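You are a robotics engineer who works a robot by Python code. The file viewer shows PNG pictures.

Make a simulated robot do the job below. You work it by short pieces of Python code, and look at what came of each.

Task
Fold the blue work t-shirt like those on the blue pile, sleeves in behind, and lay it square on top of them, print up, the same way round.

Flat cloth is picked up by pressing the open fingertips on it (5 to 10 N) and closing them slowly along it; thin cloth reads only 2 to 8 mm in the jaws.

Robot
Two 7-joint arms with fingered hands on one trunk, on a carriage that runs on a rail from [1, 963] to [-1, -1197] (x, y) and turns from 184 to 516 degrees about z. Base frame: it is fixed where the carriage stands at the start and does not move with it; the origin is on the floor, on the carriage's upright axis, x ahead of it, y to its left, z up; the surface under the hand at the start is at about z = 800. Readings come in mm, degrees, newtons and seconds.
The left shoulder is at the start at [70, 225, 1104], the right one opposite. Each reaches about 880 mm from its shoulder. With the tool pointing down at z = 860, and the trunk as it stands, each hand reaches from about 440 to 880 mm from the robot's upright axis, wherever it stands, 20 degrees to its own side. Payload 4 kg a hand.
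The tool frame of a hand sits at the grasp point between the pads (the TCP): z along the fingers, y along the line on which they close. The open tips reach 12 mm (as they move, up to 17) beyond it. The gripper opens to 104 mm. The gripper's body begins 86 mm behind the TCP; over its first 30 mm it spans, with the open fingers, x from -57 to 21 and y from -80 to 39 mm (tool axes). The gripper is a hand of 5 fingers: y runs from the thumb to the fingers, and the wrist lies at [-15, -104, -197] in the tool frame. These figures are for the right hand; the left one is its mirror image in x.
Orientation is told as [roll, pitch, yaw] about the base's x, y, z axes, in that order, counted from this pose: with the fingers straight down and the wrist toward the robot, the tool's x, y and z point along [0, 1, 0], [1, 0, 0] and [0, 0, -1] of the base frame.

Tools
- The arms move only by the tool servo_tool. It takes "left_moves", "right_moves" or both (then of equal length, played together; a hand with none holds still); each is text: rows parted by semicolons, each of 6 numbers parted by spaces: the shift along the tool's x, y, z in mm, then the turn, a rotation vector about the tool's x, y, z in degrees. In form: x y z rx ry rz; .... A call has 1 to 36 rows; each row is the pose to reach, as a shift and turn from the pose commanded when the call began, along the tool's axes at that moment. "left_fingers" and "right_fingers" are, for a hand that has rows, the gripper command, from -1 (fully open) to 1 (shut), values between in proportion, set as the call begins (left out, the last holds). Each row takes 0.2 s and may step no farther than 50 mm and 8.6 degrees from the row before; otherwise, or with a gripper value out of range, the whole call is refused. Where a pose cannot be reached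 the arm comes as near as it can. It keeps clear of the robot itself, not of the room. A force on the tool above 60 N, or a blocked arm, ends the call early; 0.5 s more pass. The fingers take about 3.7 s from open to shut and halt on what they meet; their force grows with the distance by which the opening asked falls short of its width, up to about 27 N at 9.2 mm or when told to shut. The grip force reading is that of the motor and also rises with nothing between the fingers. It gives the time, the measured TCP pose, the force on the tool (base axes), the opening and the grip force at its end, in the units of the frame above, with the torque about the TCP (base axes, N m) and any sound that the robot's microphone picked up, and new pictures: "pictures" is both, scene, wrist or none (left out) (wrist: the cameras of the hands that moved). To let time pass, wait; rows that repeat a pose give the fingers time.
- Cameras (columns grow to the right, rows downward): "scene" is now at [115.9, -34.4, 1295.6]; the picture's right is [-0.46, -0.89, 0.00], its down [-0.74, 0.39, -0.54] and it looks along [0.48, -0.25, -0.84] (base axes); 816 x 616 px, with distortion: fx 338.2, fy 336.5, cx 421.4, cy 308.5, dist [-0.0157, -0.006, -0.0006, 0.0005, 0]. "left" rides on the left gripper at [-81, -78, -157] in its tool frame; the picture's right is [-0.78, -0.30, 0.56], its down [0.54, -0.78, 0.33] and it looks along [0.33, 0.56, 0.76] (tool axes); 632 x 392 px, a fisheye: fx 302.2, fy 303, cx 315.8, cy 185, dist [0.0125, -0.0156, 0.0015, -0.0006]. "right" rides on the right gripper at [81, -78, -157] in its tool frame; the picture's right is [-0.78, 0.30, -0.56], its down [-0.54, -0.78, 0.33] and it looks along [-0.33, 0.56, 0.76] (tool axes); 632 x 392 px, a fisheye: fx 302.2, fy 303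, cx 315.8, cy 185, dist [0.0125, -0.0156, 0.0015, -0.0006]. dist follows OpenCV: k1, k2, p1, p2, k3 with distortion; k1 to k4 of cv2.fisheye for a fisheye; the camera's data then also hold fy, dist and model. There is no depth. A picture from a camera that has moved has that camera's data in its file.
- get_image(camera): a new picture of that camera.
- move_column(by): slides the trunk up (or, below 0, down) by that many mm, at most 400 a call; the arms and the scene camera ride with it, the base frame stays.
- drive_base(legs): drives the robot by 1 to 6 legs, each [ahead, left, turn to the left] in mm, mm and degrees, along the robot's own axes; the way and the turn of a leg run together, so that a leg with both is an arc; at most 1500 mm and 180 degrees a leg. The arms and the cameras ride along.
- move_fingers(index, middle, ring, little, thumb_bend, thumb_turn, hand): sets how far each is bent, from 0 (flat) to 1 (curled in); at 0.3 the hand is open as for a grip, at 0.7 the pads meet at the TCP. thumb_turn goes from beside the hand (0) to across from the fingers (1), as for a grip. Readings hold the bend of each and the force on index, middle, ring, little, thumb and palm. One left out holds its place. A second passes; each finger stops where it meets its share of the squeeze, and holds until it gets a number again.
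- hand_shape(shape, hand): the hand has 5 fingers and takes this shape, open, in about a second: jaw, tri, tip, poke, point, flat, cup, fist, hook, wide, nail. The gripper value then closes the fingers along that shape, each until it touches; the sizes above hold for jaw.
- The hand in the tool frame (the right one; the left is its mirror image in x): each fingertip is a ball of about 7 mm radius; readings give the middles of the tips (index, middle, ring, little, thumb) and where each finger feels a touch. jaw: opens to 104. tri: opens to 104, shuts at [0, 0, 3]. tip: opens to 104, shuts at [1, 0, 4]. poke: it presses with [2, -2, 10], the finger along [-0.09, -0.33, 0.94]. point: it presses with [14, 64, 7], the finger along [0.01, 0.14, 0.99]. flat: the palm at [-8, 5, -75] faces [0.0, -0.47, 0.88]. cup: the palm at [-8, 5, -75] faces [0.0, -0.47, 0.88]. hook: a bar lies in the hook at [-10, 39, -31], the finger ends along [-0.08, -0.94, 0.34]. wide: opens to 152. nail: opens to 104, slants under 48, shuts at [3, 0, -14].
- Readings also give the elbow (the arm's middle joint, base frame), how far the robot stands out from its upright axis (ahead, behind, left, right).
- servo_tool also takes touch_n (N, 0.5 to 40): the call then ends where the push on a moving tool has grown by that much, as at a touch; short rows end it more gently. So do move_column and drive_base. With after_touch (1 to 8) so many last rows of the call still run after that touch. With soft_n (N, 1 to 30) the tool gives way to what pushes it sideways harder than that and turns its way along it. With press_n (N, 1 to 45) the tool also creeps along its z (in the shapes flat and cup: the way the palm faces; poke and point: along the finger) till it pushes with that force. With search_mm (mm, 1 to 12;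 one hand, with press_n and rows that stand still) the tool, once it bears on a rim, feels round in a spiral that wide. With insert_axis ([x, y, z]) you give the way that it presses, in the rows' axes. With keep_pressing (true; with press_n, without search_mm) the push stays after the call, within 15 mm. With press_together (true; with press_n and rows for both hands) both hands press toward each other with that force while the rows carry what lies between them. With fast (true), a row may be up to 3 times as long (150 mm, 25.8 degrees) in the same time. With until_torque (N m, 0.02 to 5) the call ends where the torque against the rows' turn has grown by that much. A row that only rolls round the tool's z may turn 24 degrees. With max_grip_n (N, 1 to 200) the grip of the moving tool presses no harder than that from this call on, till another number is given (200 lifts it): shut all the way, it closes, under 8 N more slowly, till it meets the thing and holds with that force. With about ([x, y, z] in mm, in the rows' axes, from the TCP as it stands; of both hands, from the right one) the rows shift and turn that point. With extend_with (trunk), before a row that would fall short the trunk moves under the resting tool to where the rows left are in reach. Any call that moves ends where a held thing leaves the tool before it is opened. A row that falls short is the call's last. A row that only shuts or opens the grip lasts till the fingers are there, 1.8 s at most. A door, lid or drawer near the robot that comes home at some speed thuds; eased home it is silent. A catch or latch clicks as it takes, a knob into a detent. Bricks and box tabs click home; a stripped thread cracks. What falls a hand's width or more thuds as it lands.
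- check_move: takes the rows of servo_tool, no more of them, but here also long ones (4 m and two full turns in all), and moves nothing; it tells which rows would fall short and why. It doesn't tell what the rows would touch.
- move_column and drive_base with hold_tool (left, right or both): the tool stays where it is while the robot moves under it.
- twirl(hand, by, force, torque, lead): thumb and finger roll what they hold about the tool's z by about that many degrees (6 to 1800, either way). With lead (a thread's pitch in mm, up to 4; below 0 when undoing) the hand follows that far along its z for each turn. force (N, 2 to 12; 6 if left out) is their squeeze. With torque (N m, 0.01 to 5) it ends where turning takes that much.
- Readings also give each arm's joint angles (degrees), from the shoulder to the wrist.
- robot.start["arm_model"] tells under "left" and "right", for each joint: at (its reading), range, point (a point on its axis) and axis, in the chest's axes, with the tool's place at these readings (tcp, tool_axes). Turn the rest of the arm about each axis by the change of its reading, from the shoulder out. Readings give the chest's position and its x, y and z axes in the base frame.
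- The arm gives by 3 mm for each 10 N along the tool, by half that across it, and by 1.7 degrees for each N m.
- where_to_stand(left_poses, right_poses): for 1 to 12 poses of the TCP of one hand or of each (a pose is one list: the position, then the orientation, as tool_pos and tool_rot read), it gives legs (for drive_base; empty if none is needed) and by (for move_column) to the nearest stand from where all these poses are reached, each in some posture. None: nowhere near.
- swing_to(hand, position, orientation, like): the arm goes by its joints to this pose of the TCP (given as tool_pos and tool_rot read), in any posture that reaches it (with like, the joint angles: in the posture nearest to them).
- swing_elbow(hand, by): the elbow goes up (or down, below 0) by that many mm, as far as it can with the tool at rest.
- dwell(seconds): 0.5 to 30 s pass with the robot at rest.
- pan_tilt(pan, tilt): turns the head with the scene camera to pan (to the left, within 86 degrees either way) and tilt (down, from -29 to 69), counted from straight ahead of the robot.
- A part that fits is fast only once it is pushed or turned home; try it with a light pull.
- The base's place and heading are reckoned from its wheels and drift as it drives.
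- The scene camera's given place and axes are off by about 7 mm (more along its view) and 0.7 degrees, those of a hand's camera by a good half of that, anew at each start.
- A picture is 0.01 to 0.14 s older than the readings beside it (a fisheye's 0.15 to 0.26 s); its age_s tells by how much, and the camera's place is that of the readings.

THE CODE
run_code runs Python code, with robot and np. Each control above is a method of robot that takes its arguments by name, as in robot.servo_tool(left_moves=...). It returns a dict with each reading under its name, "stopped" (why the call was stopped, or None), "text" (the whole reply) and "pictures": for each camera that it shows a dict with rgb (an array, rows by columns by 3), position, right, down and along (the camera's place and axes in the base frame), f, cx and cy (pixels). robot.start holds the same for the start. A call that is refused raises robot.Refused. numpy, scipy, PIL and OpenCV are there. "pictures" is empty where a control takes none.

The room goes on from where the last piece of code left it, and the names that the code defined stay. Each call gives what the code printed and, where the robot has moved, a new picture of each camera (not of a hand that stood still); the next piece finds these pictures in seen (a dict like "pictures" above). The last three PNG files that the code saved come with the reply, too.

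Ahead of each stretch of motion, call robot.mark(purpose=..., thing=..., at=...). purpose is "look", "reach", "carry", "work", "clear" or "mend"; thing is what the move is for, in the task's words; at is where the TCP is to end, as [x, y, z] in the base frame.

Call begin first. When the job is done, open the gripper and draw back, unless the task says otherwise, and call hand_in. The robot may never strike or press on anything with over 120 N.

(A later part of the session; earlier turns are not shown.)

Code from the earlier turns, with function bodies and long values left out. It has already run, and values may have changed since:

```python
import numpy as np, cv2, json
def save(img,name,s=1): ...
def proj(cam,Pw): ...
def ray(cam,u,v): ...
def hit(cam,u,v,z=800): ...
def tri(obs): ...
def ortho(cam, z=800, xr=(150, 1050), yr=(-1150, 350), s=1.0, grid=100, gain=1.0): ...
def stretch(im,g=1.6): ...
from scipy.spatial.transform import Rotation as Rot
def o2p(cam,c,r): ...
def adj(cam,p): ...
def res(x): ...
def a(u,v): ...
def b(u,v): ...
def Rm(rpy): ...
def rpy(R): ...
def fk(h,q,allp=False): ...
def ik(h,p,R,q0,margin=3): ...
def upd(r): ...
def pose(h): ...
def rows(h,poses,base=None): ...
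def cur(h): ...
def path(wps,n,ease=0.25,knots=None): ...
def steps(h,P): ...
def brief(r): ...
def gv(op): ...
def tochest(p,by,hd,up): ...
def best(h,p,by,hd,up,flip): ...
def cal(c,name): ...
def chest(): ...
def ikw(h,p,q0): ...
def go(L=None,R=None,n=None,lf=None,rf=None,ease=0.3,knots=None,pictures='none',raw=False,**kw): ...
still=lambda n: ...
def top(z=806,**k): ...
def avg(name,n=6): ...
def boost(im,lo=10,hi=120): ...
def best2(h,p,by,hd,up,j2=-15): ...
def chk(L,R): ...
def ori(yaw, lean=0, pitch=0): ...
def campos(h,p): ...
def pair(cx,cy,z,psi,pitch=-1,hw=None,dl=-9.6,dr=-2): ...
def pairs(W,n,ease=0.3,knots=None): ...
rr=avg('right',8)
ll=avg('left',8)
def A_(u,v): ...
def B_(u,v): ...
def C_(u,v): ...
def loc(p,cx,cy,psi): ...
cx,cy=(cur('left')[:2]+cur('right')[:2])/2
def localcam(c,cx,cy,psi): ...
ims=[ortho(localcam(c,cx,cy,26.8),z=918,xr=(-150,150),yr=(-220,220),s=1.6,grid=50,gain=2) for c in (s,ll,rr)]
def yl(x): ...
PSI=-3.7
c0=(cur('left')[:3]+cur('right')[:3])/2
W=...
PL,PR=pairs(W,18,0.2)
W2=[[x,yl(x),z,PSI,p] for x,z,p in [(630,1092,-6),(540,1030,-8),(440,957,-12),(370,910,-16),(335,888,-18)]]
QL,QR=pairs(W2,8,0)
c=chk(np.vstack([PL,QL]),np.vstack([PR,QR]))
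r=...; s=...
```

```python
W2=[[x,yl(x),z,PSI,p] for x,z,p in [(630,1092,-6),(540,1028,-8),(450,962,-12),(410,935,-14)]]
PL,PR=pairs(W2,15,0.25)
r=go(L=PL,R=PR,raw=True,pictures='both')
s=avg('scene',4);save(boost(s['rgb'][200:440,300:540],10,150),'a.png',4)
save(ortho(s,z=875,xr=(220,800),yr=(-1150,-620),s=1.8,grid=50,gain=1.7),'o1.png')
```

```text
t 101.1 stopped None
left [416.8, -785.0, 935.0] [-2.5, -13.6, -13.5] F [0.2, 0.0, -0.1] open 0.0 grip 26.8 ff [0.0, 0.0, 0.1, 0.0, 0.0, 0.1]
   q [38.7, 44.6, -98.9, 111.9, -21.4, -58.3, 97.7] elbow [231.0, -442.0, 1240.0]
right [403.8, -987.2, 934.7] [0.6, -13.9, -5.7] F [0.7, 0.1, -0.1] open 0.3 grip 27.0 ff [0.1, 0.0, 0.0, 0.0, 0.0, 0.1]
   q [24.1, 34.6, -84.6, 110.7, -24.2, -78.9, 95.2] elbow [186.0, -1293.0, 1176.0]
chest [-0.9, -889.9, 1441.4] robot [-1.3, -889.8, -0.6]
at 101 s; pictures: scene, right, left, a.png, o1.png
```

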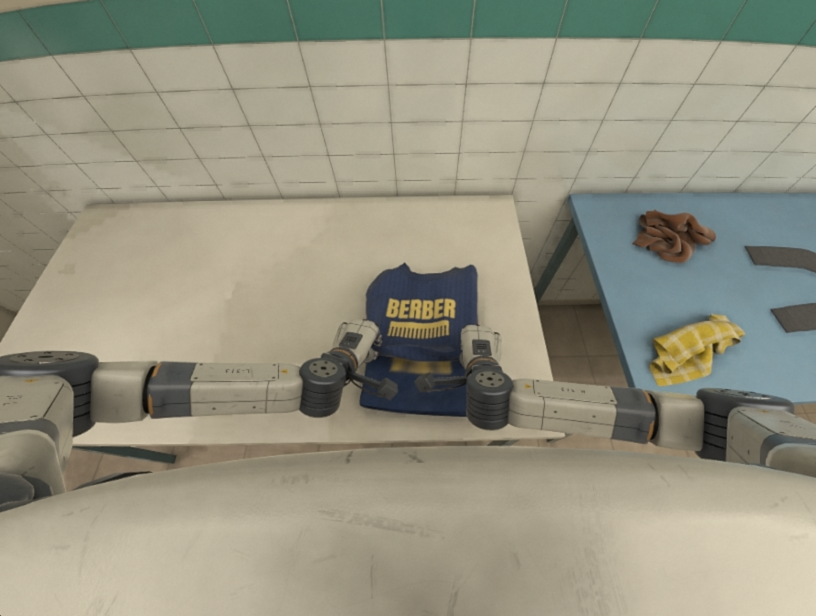

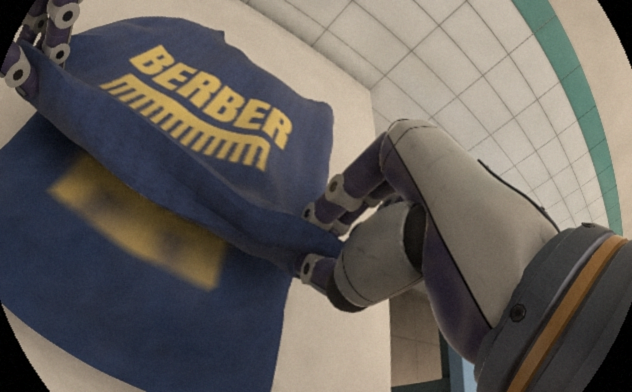

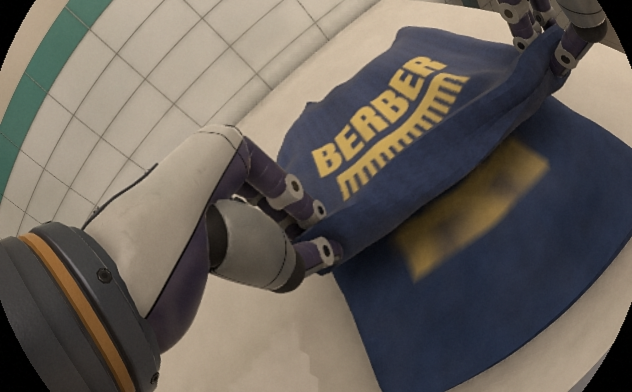

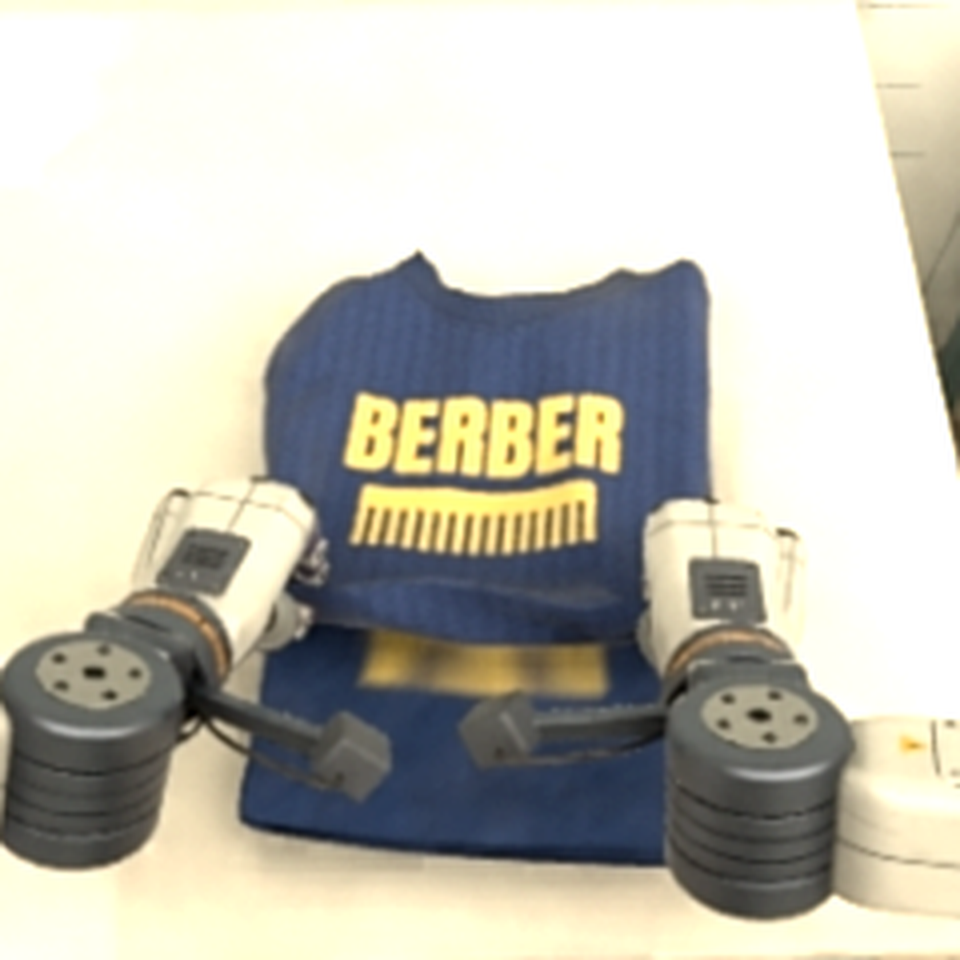

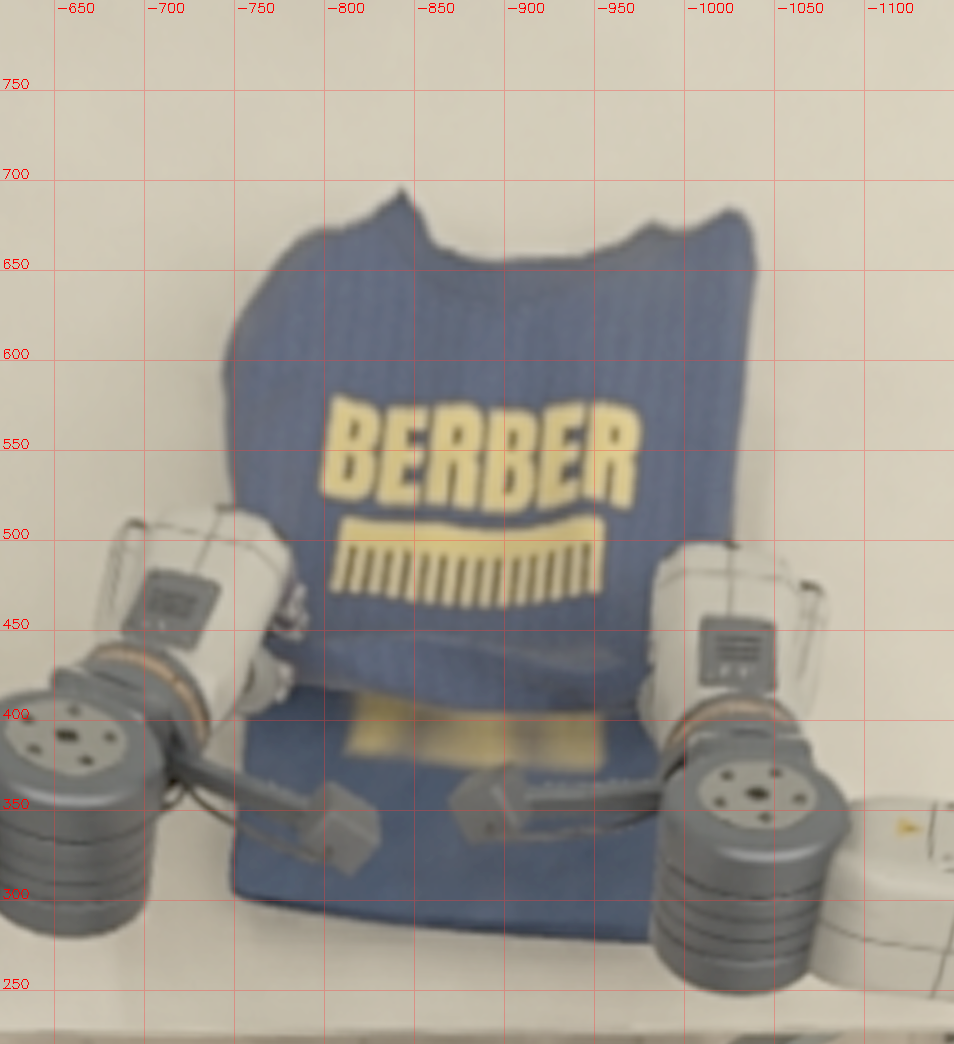

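```python
W2=[[x,yl(x),z,PSI,p] for x,z,p in [(410,935,-14),(368,910,-18),(332,892,-22)]]
PL,PR=pairs(W2,10,0.3)
c=chk(PL,PR);print(c)
if 'every row' in c[0]:
    r=go(L=PL,R=PR,raw=True,pictures='both')
    s=avg('scene',4);save(boost(s['rgb'][240:460,310:530],10,150),'a.png',4.4)
    save(ortho(s,z=880,xr=(220,800),yr=(-1150,-620),s=1.8,grid=50,gain=1.7),'o1.png')
```

```text
['every row is in reach']
t 103.7 stopped None
left [338.5, -780.0, 892.2] [-1.4, -21.7, -14.0] F [0.4, -0.8, 0.4] open 0.0 grip 27.7 ff [0.1, 0.0, 0.1, 0.0, 0.0, 0.0]
   q [24.9, 43.6, -102.6, 107.6, -48.5, -64.7, 110.4] elbow [178.0, -446.0, 1204.0]
right [325.1, -982.3, 891.7] [1.0, -21.9, -6.1] F [1.1, -0.1, 0.6] open 0.3 grip 26.5 ff [0.0, 0.1, 0.0, 0.0, 0.0, 0.1]
   q [13.9, 32.3, -92.4, 104.6, -46.2, -83.1, 107.6] elbow [136.0, -1281.0, 1151.0]
chest [-1.2, -889.9, 1441.0] robot [-1.2, -889.9, -0.6]
at 104 s; pictures: scene, right, left, a.png, o1.png
```

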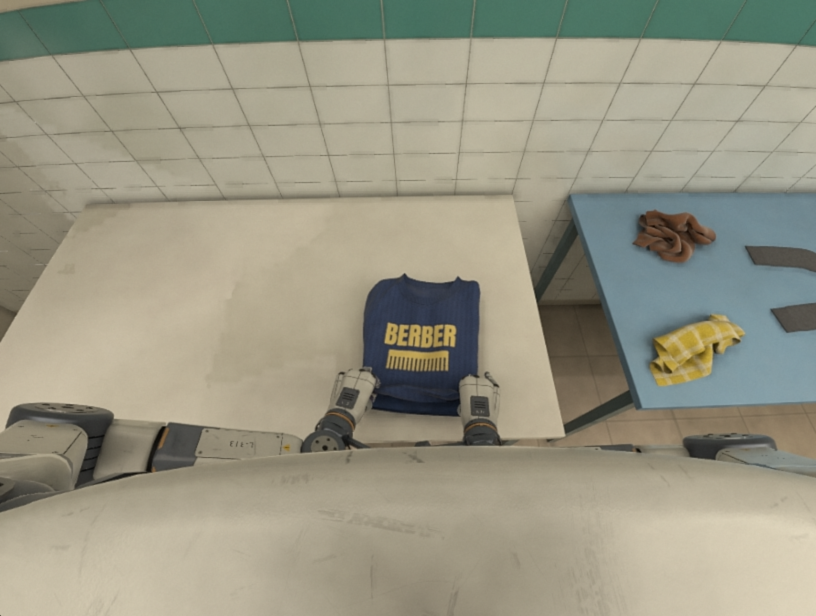

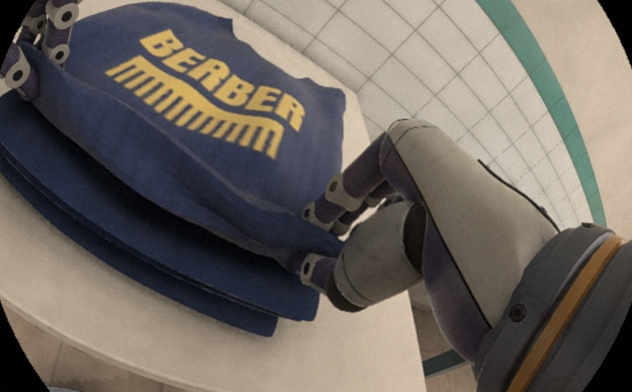

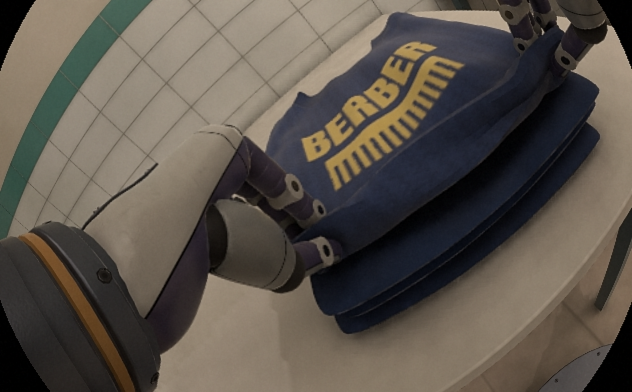

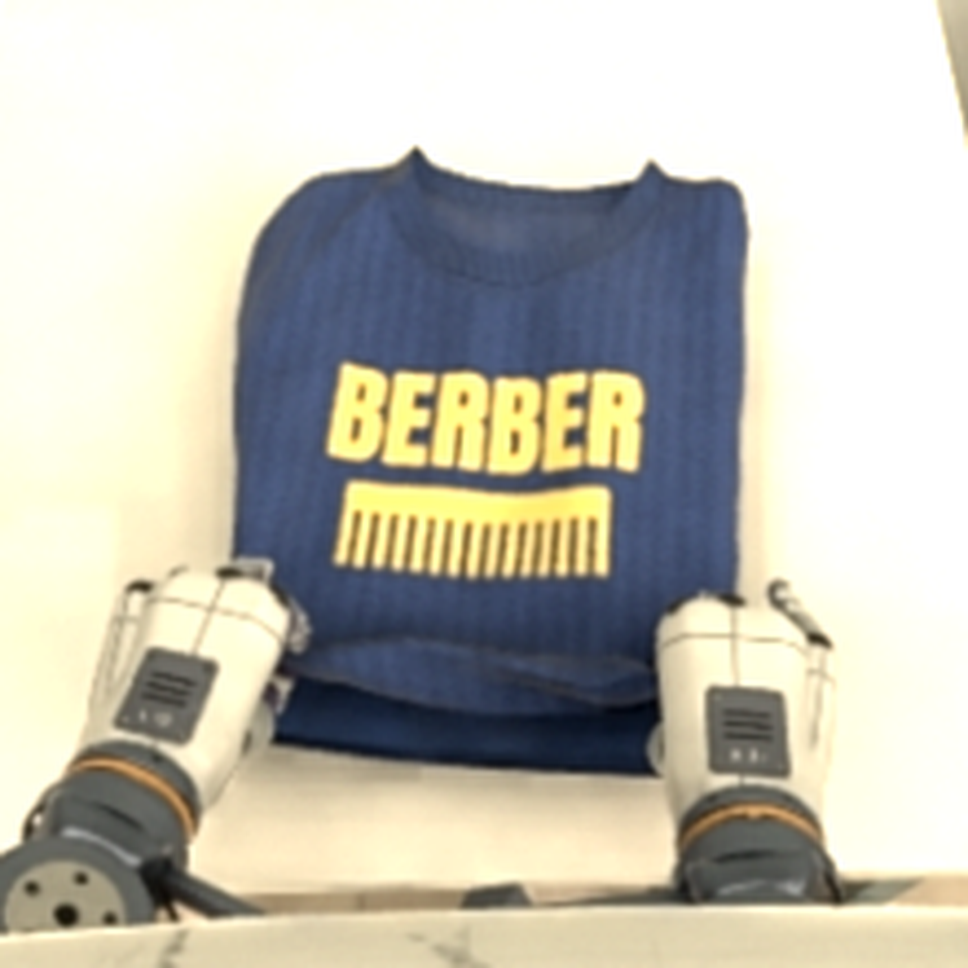

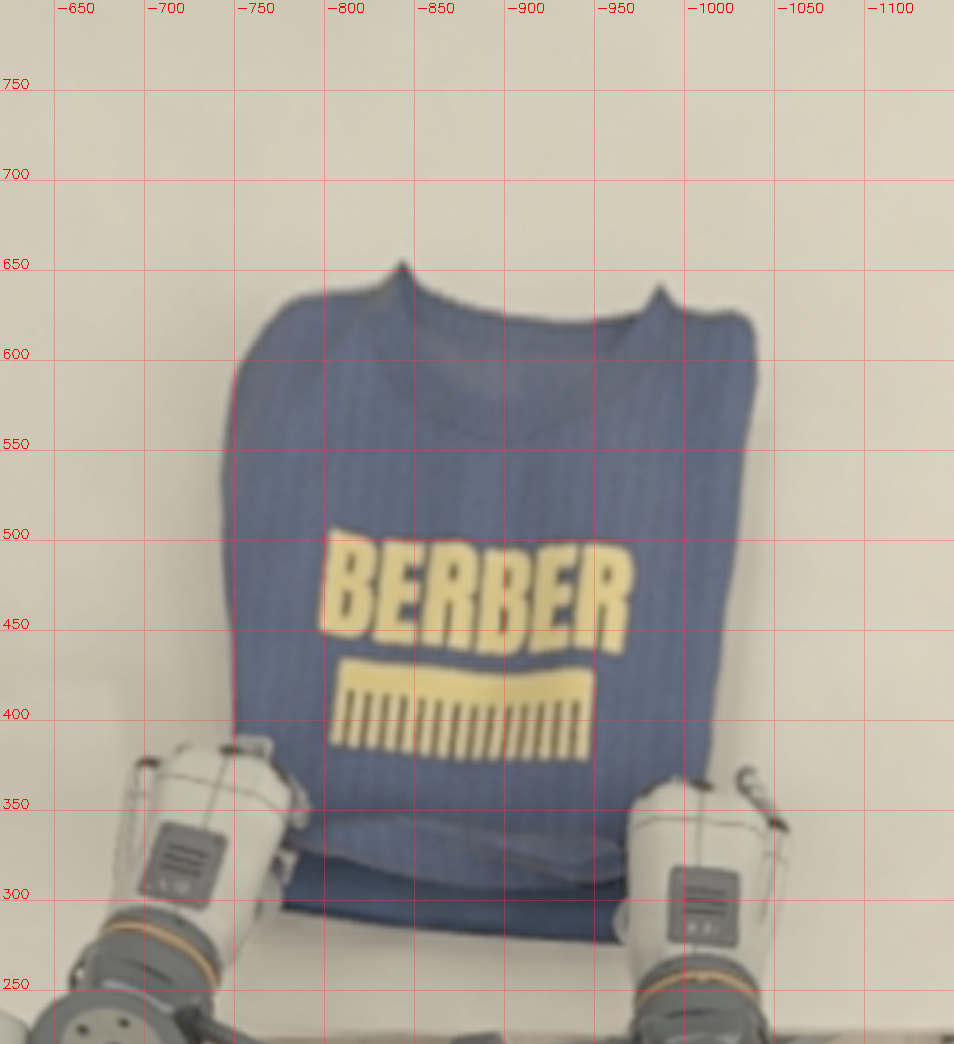

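```python
rr=avg('right',4);ll=avg('left',4)
save(boost(rr['rgb'][0:350,0:380],10,150),'b.png',3)
save(boost(ll['rgb'][0:350,250:632],10,150),'c.png',3)
ims=[ortho(c,z=885,xr=(250,700),yr=(-1080,-700),s=1.5,grid=50,gain=1.8) for c in (s,ll,rr)]
save(np.hstack(ims),'a.png')
```

```text
at 104 s; pictures: b.png, c.png, a.png
```

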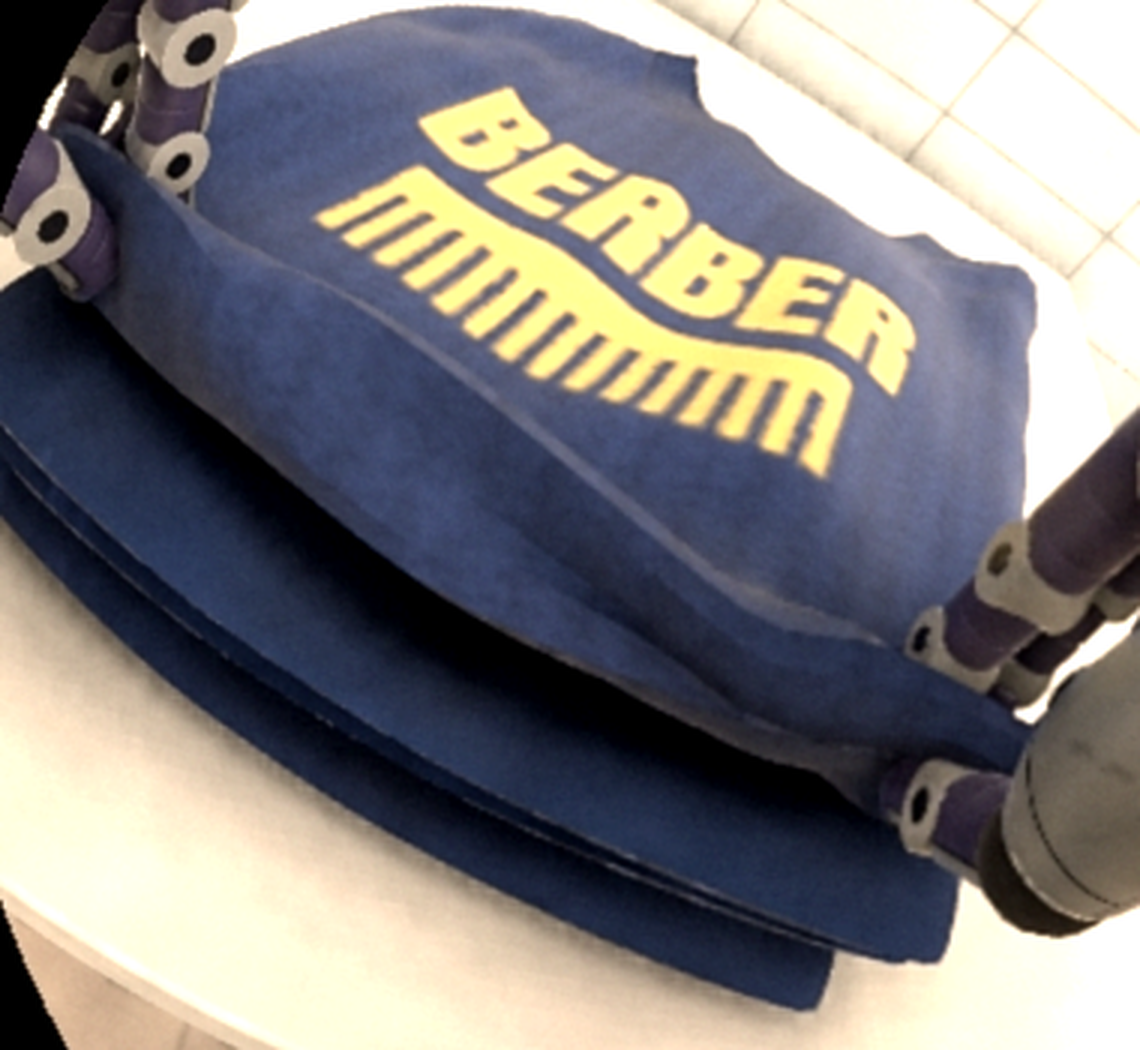

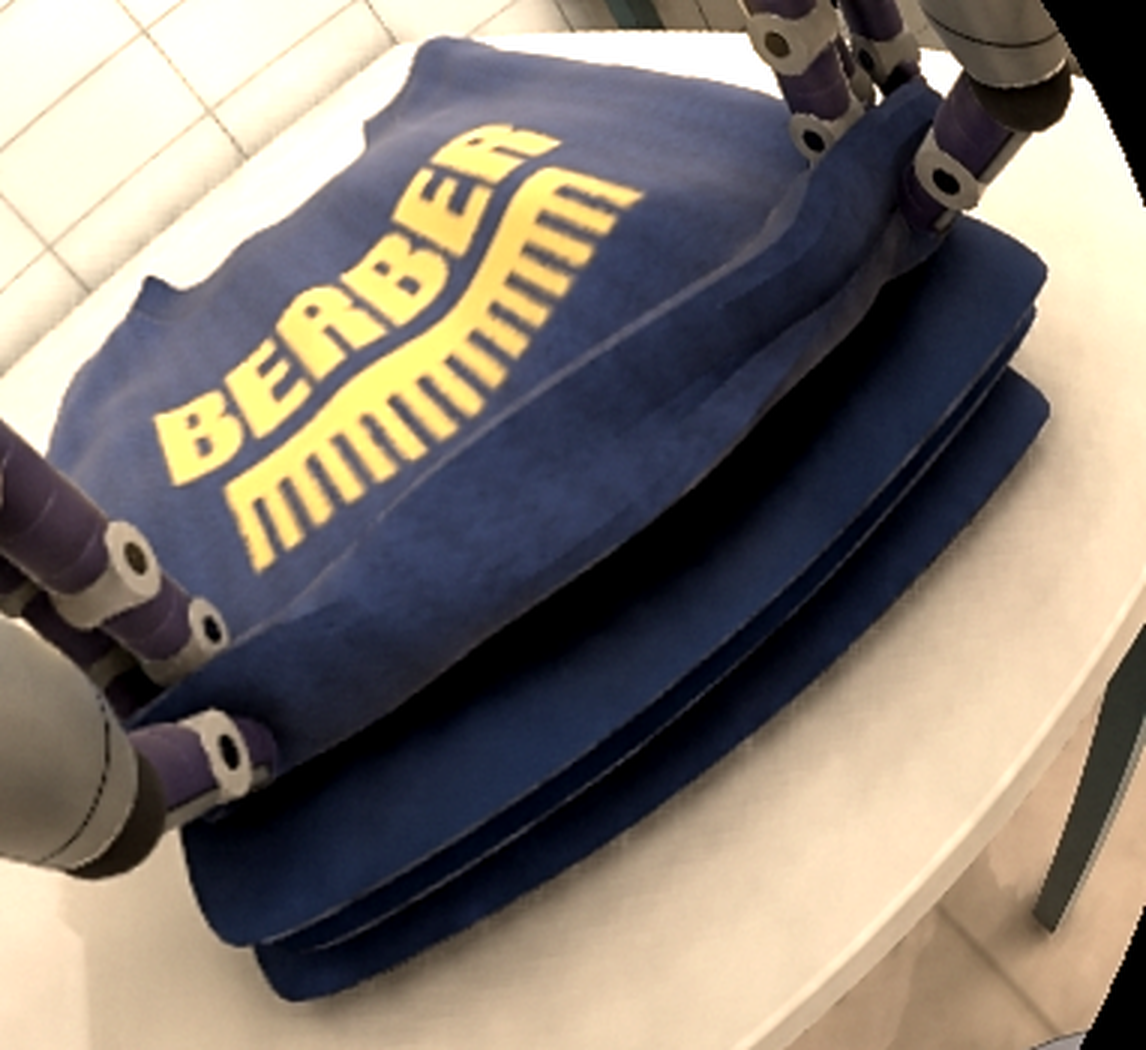

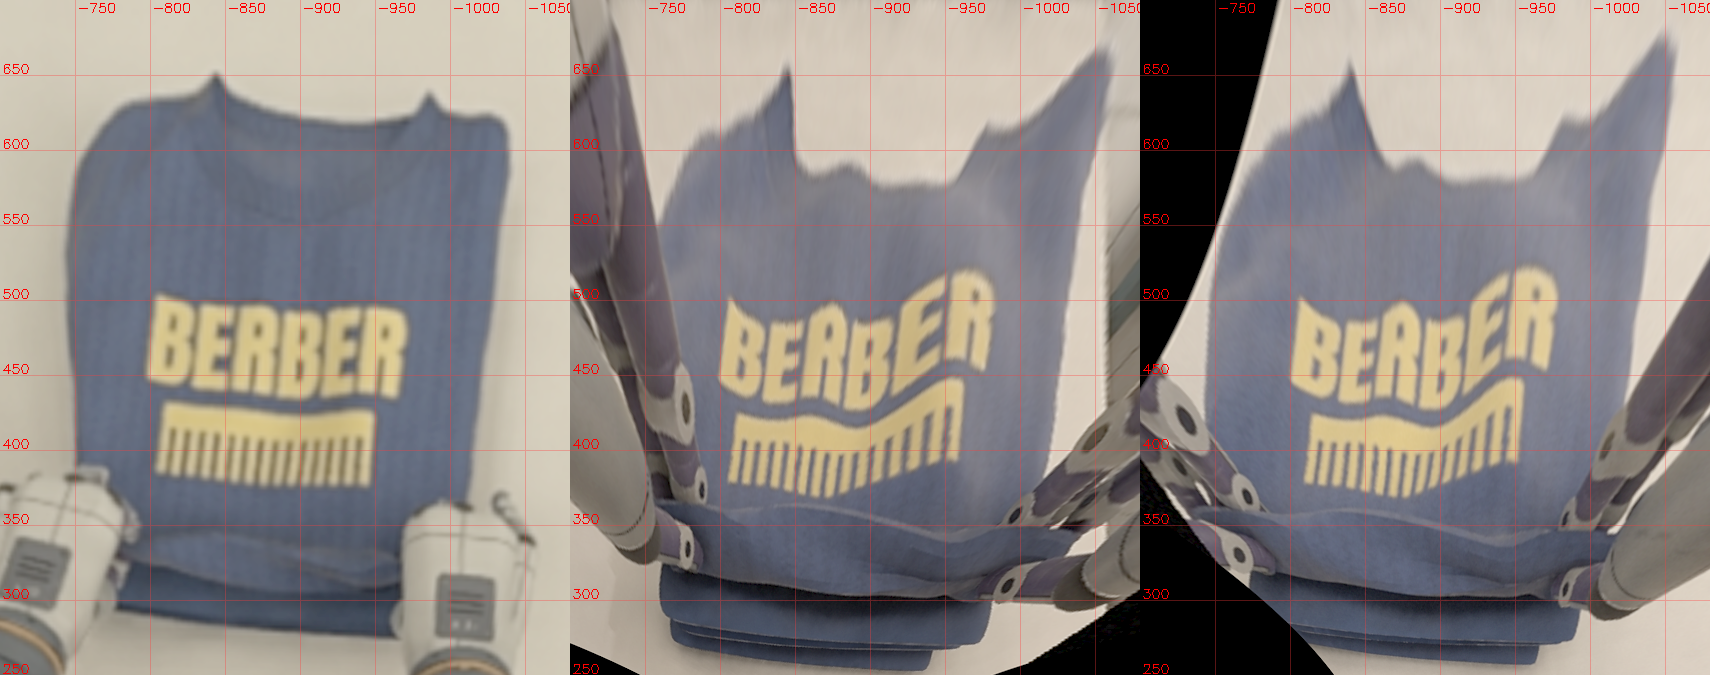

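```python
PL,PR=pairs([[332,yl(332),892,PSI,-22],[324,yl(324)-3,886,PSI,-27]],4,0.4)
Wr=[[324,yl(324)-3,886,PSI,-27],[320,yl(324)-3,888,PSI,-26],[310,yl(324)-3,898,PSI,-21],[300,yl(324)-3,925,PSI,-12],[310,yl(324)-3,975,PSI,-3]]
QL,QR=pairs(Wr,13,0.05,[0,3,6.5,10,13])
c=chk(np.vstack([PL,QL]),np.vstack([PR,QR]));print(c)
if 'every row' in c[0]:
    r=go(L=PL,R=PR,raw=True)
    robot.mark(purpose='clear',thing='folded blue t-shirt on the pile',at=[304,-985,975])
    r=go(L=QL,R=QR,raw=True,lf=gv(45),rf=gv(45),pictures='both')
    s=avg('scene',4);rr=avg('right',4);ll=avg('left',4)
    save(ortho(s,z=882,xr=(220,800),yr=(-1150,-620),s=1.8,grid=50,gain=1.7),'o1.png')
    save(boost(rr['rgb'][0:392,0:420],10,150),'b.png',2.5)
    save(boost(ll['rgb'][0:392,212:632],10,150),'c.png',2.5)
```

```text
['every row is in reach']
t 105.6 stopped None
left [330.8, -782.8, 885.8] [-0.5, -26.8, -14.3] F [1.2, 0.5, 1.0] open 0.0 grip 26.4 ff [0.1, 0.1, 0.0, 0.0, 0.0, 0.0]
   q [21.7, 41.8, -103.2, 103.8, -57.0, -67.8, 114.3] elbow [168.0, -455.0, 1192.0]
right [318.2, -984.1, 886.7] [1.0, -27.1, -6.0] F [1.7, 0.1, 1.4] open 0.3 grip 27.8 ff [0.1, 0.0, 0.0, 0.0, 0.0, 0.0]
   q [12.0, 31.2, -94.0, 100.8, -53.7, -84.7, 111.5] elbow [126.0, -1275.0, 1146.0]
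chest [-0.9, -889.7, 1441.1] robot [-1.3, -889.8, -0.6]
t 108.7 stopped None
left [316.1, -782.3, 974.8] [-4.8, -2.8, -13.1] F [0.2, 0.1, 0.1] open 45.0 grip 0.1 ff [0.1, 0.0, 0.0, 0.1, 0.1, 0.0]
   q [35.5, 50.5, -99.5, 129.8, -12.3, -68.6, 91.5] elbow [205.0, -417.0, 1250.9]
right [302.4, -985.7, 974.5] [-0.3, -2.9, -5.6] F [0.0, -0.4, -0.2] open 45.8 grip 0.1 ff [0.0, 0.0, 0.0, 0.1, 0.0, 0.1]
   q [17.5, 37.4, -83.9, 127.8, -18.8, -92.2, 89.0] elbow [152.0, -1307.0, 1174.0]
chest [-0.8, -890.0, 1442.1] robot [-1.3, -889.9, -0.6]
at 109 s; pictures: scene, right, left, o1.png, b.png, c.png
```

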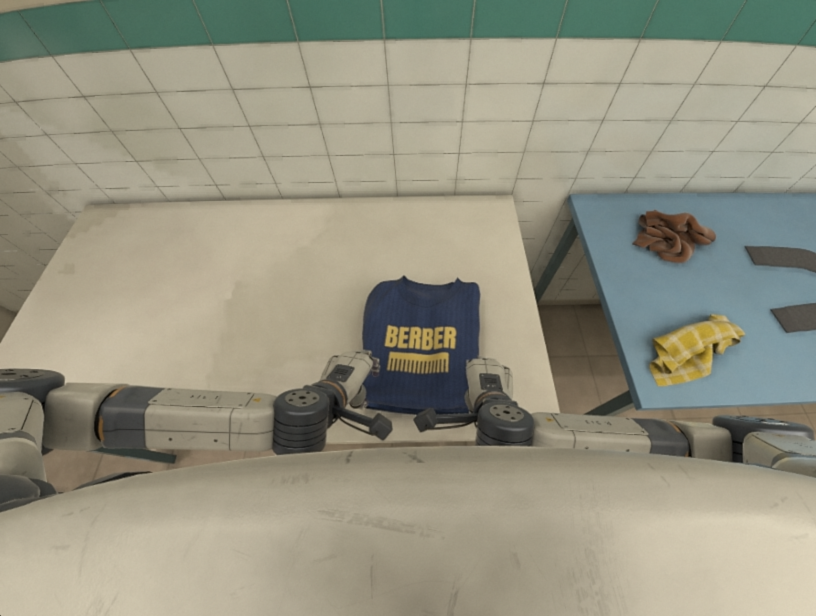

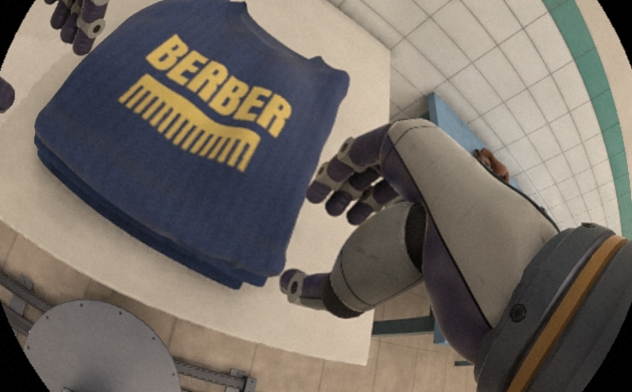

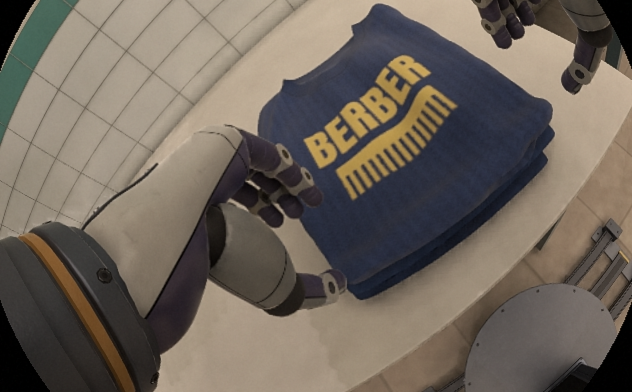

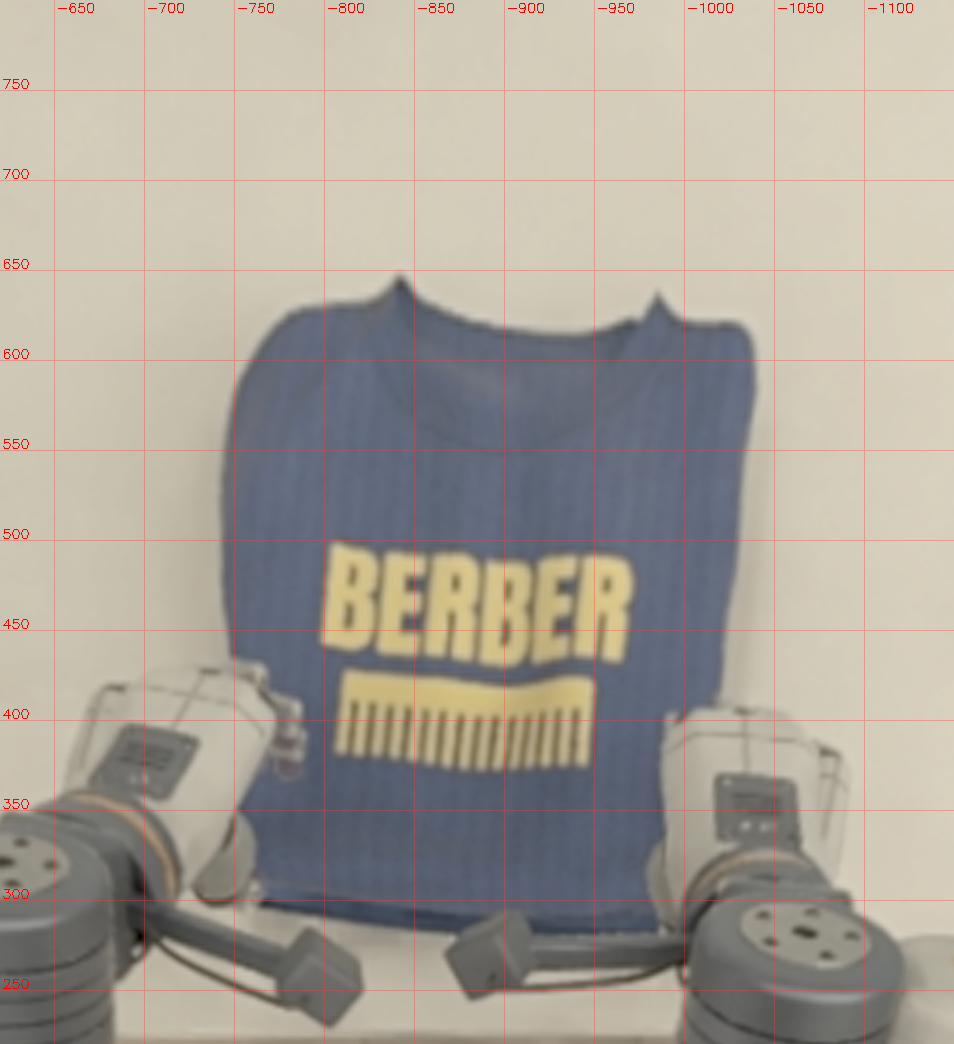

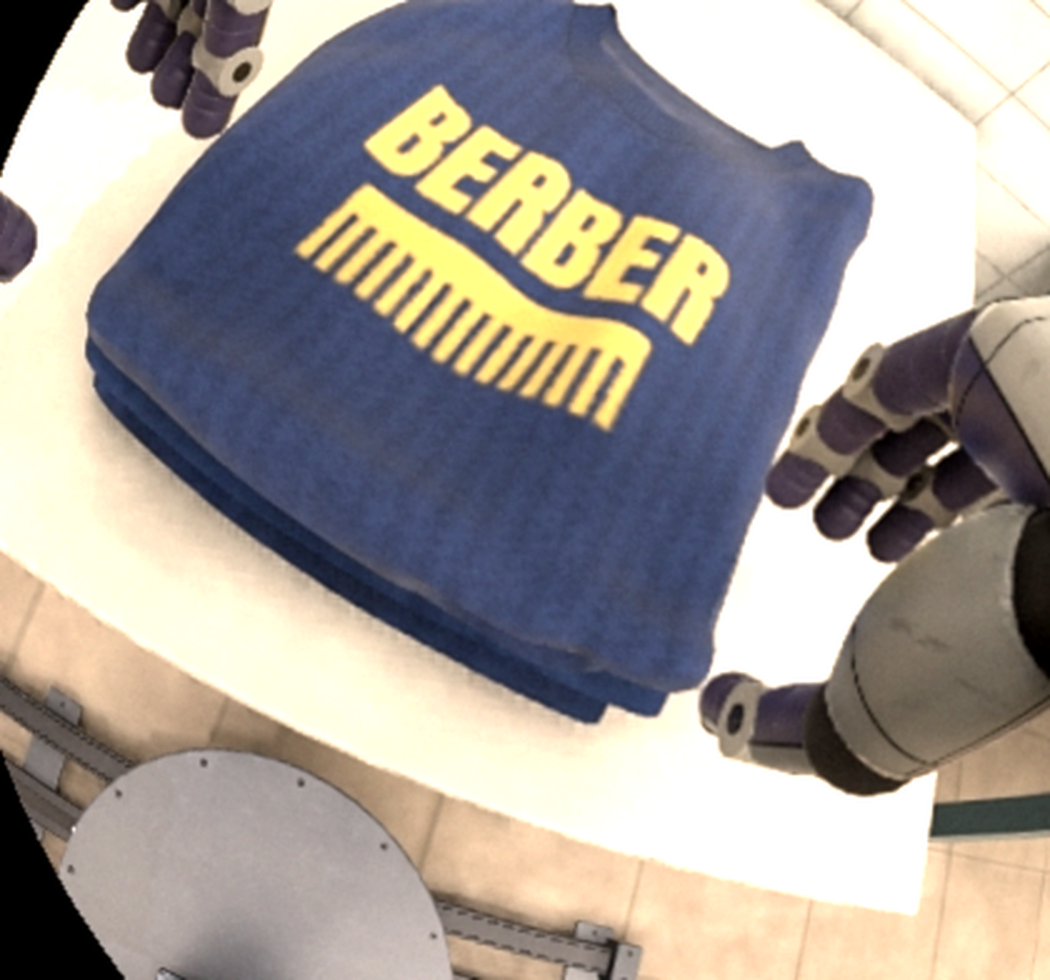

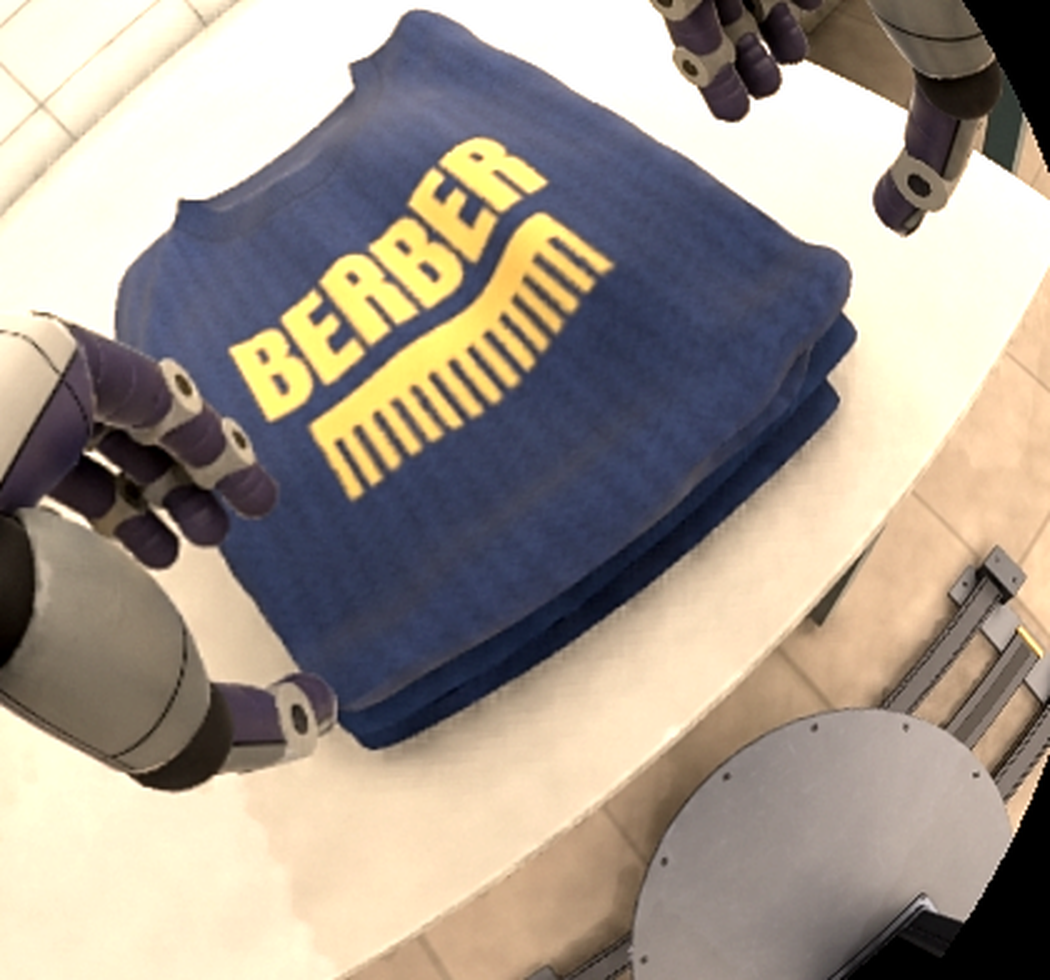

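```python
Lw=[[400,-560,1010,0,0,-10]];Rw=[[385,-1210,1010,0,0,5]]
c=chk(Lw,Rw);print(c)
if 'every row' in c[0]:
    robot.mark(purpose='clear',thing='blue pile',at=[385,-1210,1010])
    r=go(L=Lw,R=Rw,n=11,lf=-1,rf=-1,pictures='both')
    s=avg('scene',6);rr=avg('right',6);ll=avg('left',6)
    save(ortho(s,z=880,xr=(220,800),yr=(-1150,-620),s=1.8,grid=50,gain=1.7),'o1.png')
    save(boost(rr['rgb'][0:300,0:330],5,130),'b.png',3.3)
    save(boost(ll['rgb'][0:300,302:632],5,130),'c.png',3.3)
```

```text
['every row is in reach']
t 111.3 stopped None
left [400.7, -559.8, 1011.0] [0.2, 0.0, -10.2] F [0.0, -0.1, -0.2] open 97.2 grip 0.1 ff [0.0, 0.0, 0.0, 0.1, 0.0, 0.0]
   q [48.9, 81.4, -95.1, 122.0, 12.4, -35.4, 73.4] elbow [126.0, -333.0, 1395.0]
right [385.0, -1210.2, 1010.5] [0.0, -0.4, 4.6] F [0.0, -0.1, -0.2] open 98.2 grip 0.0 ff [0.1, 0.0, 0.1, 0.0, 0.0, 0.0]
   q [27.8, 79.3, -74.0, 125.3, 9.3, -43.1, 76.4] elbow [106.0, -1446.0, 1372.0]
chest [-1.1, -889.8, 1442.3] robot [-1.3, -889.9, -0.6]
at 115 s; pictures: scene, right, left, o1.png, b.png, c.png
```

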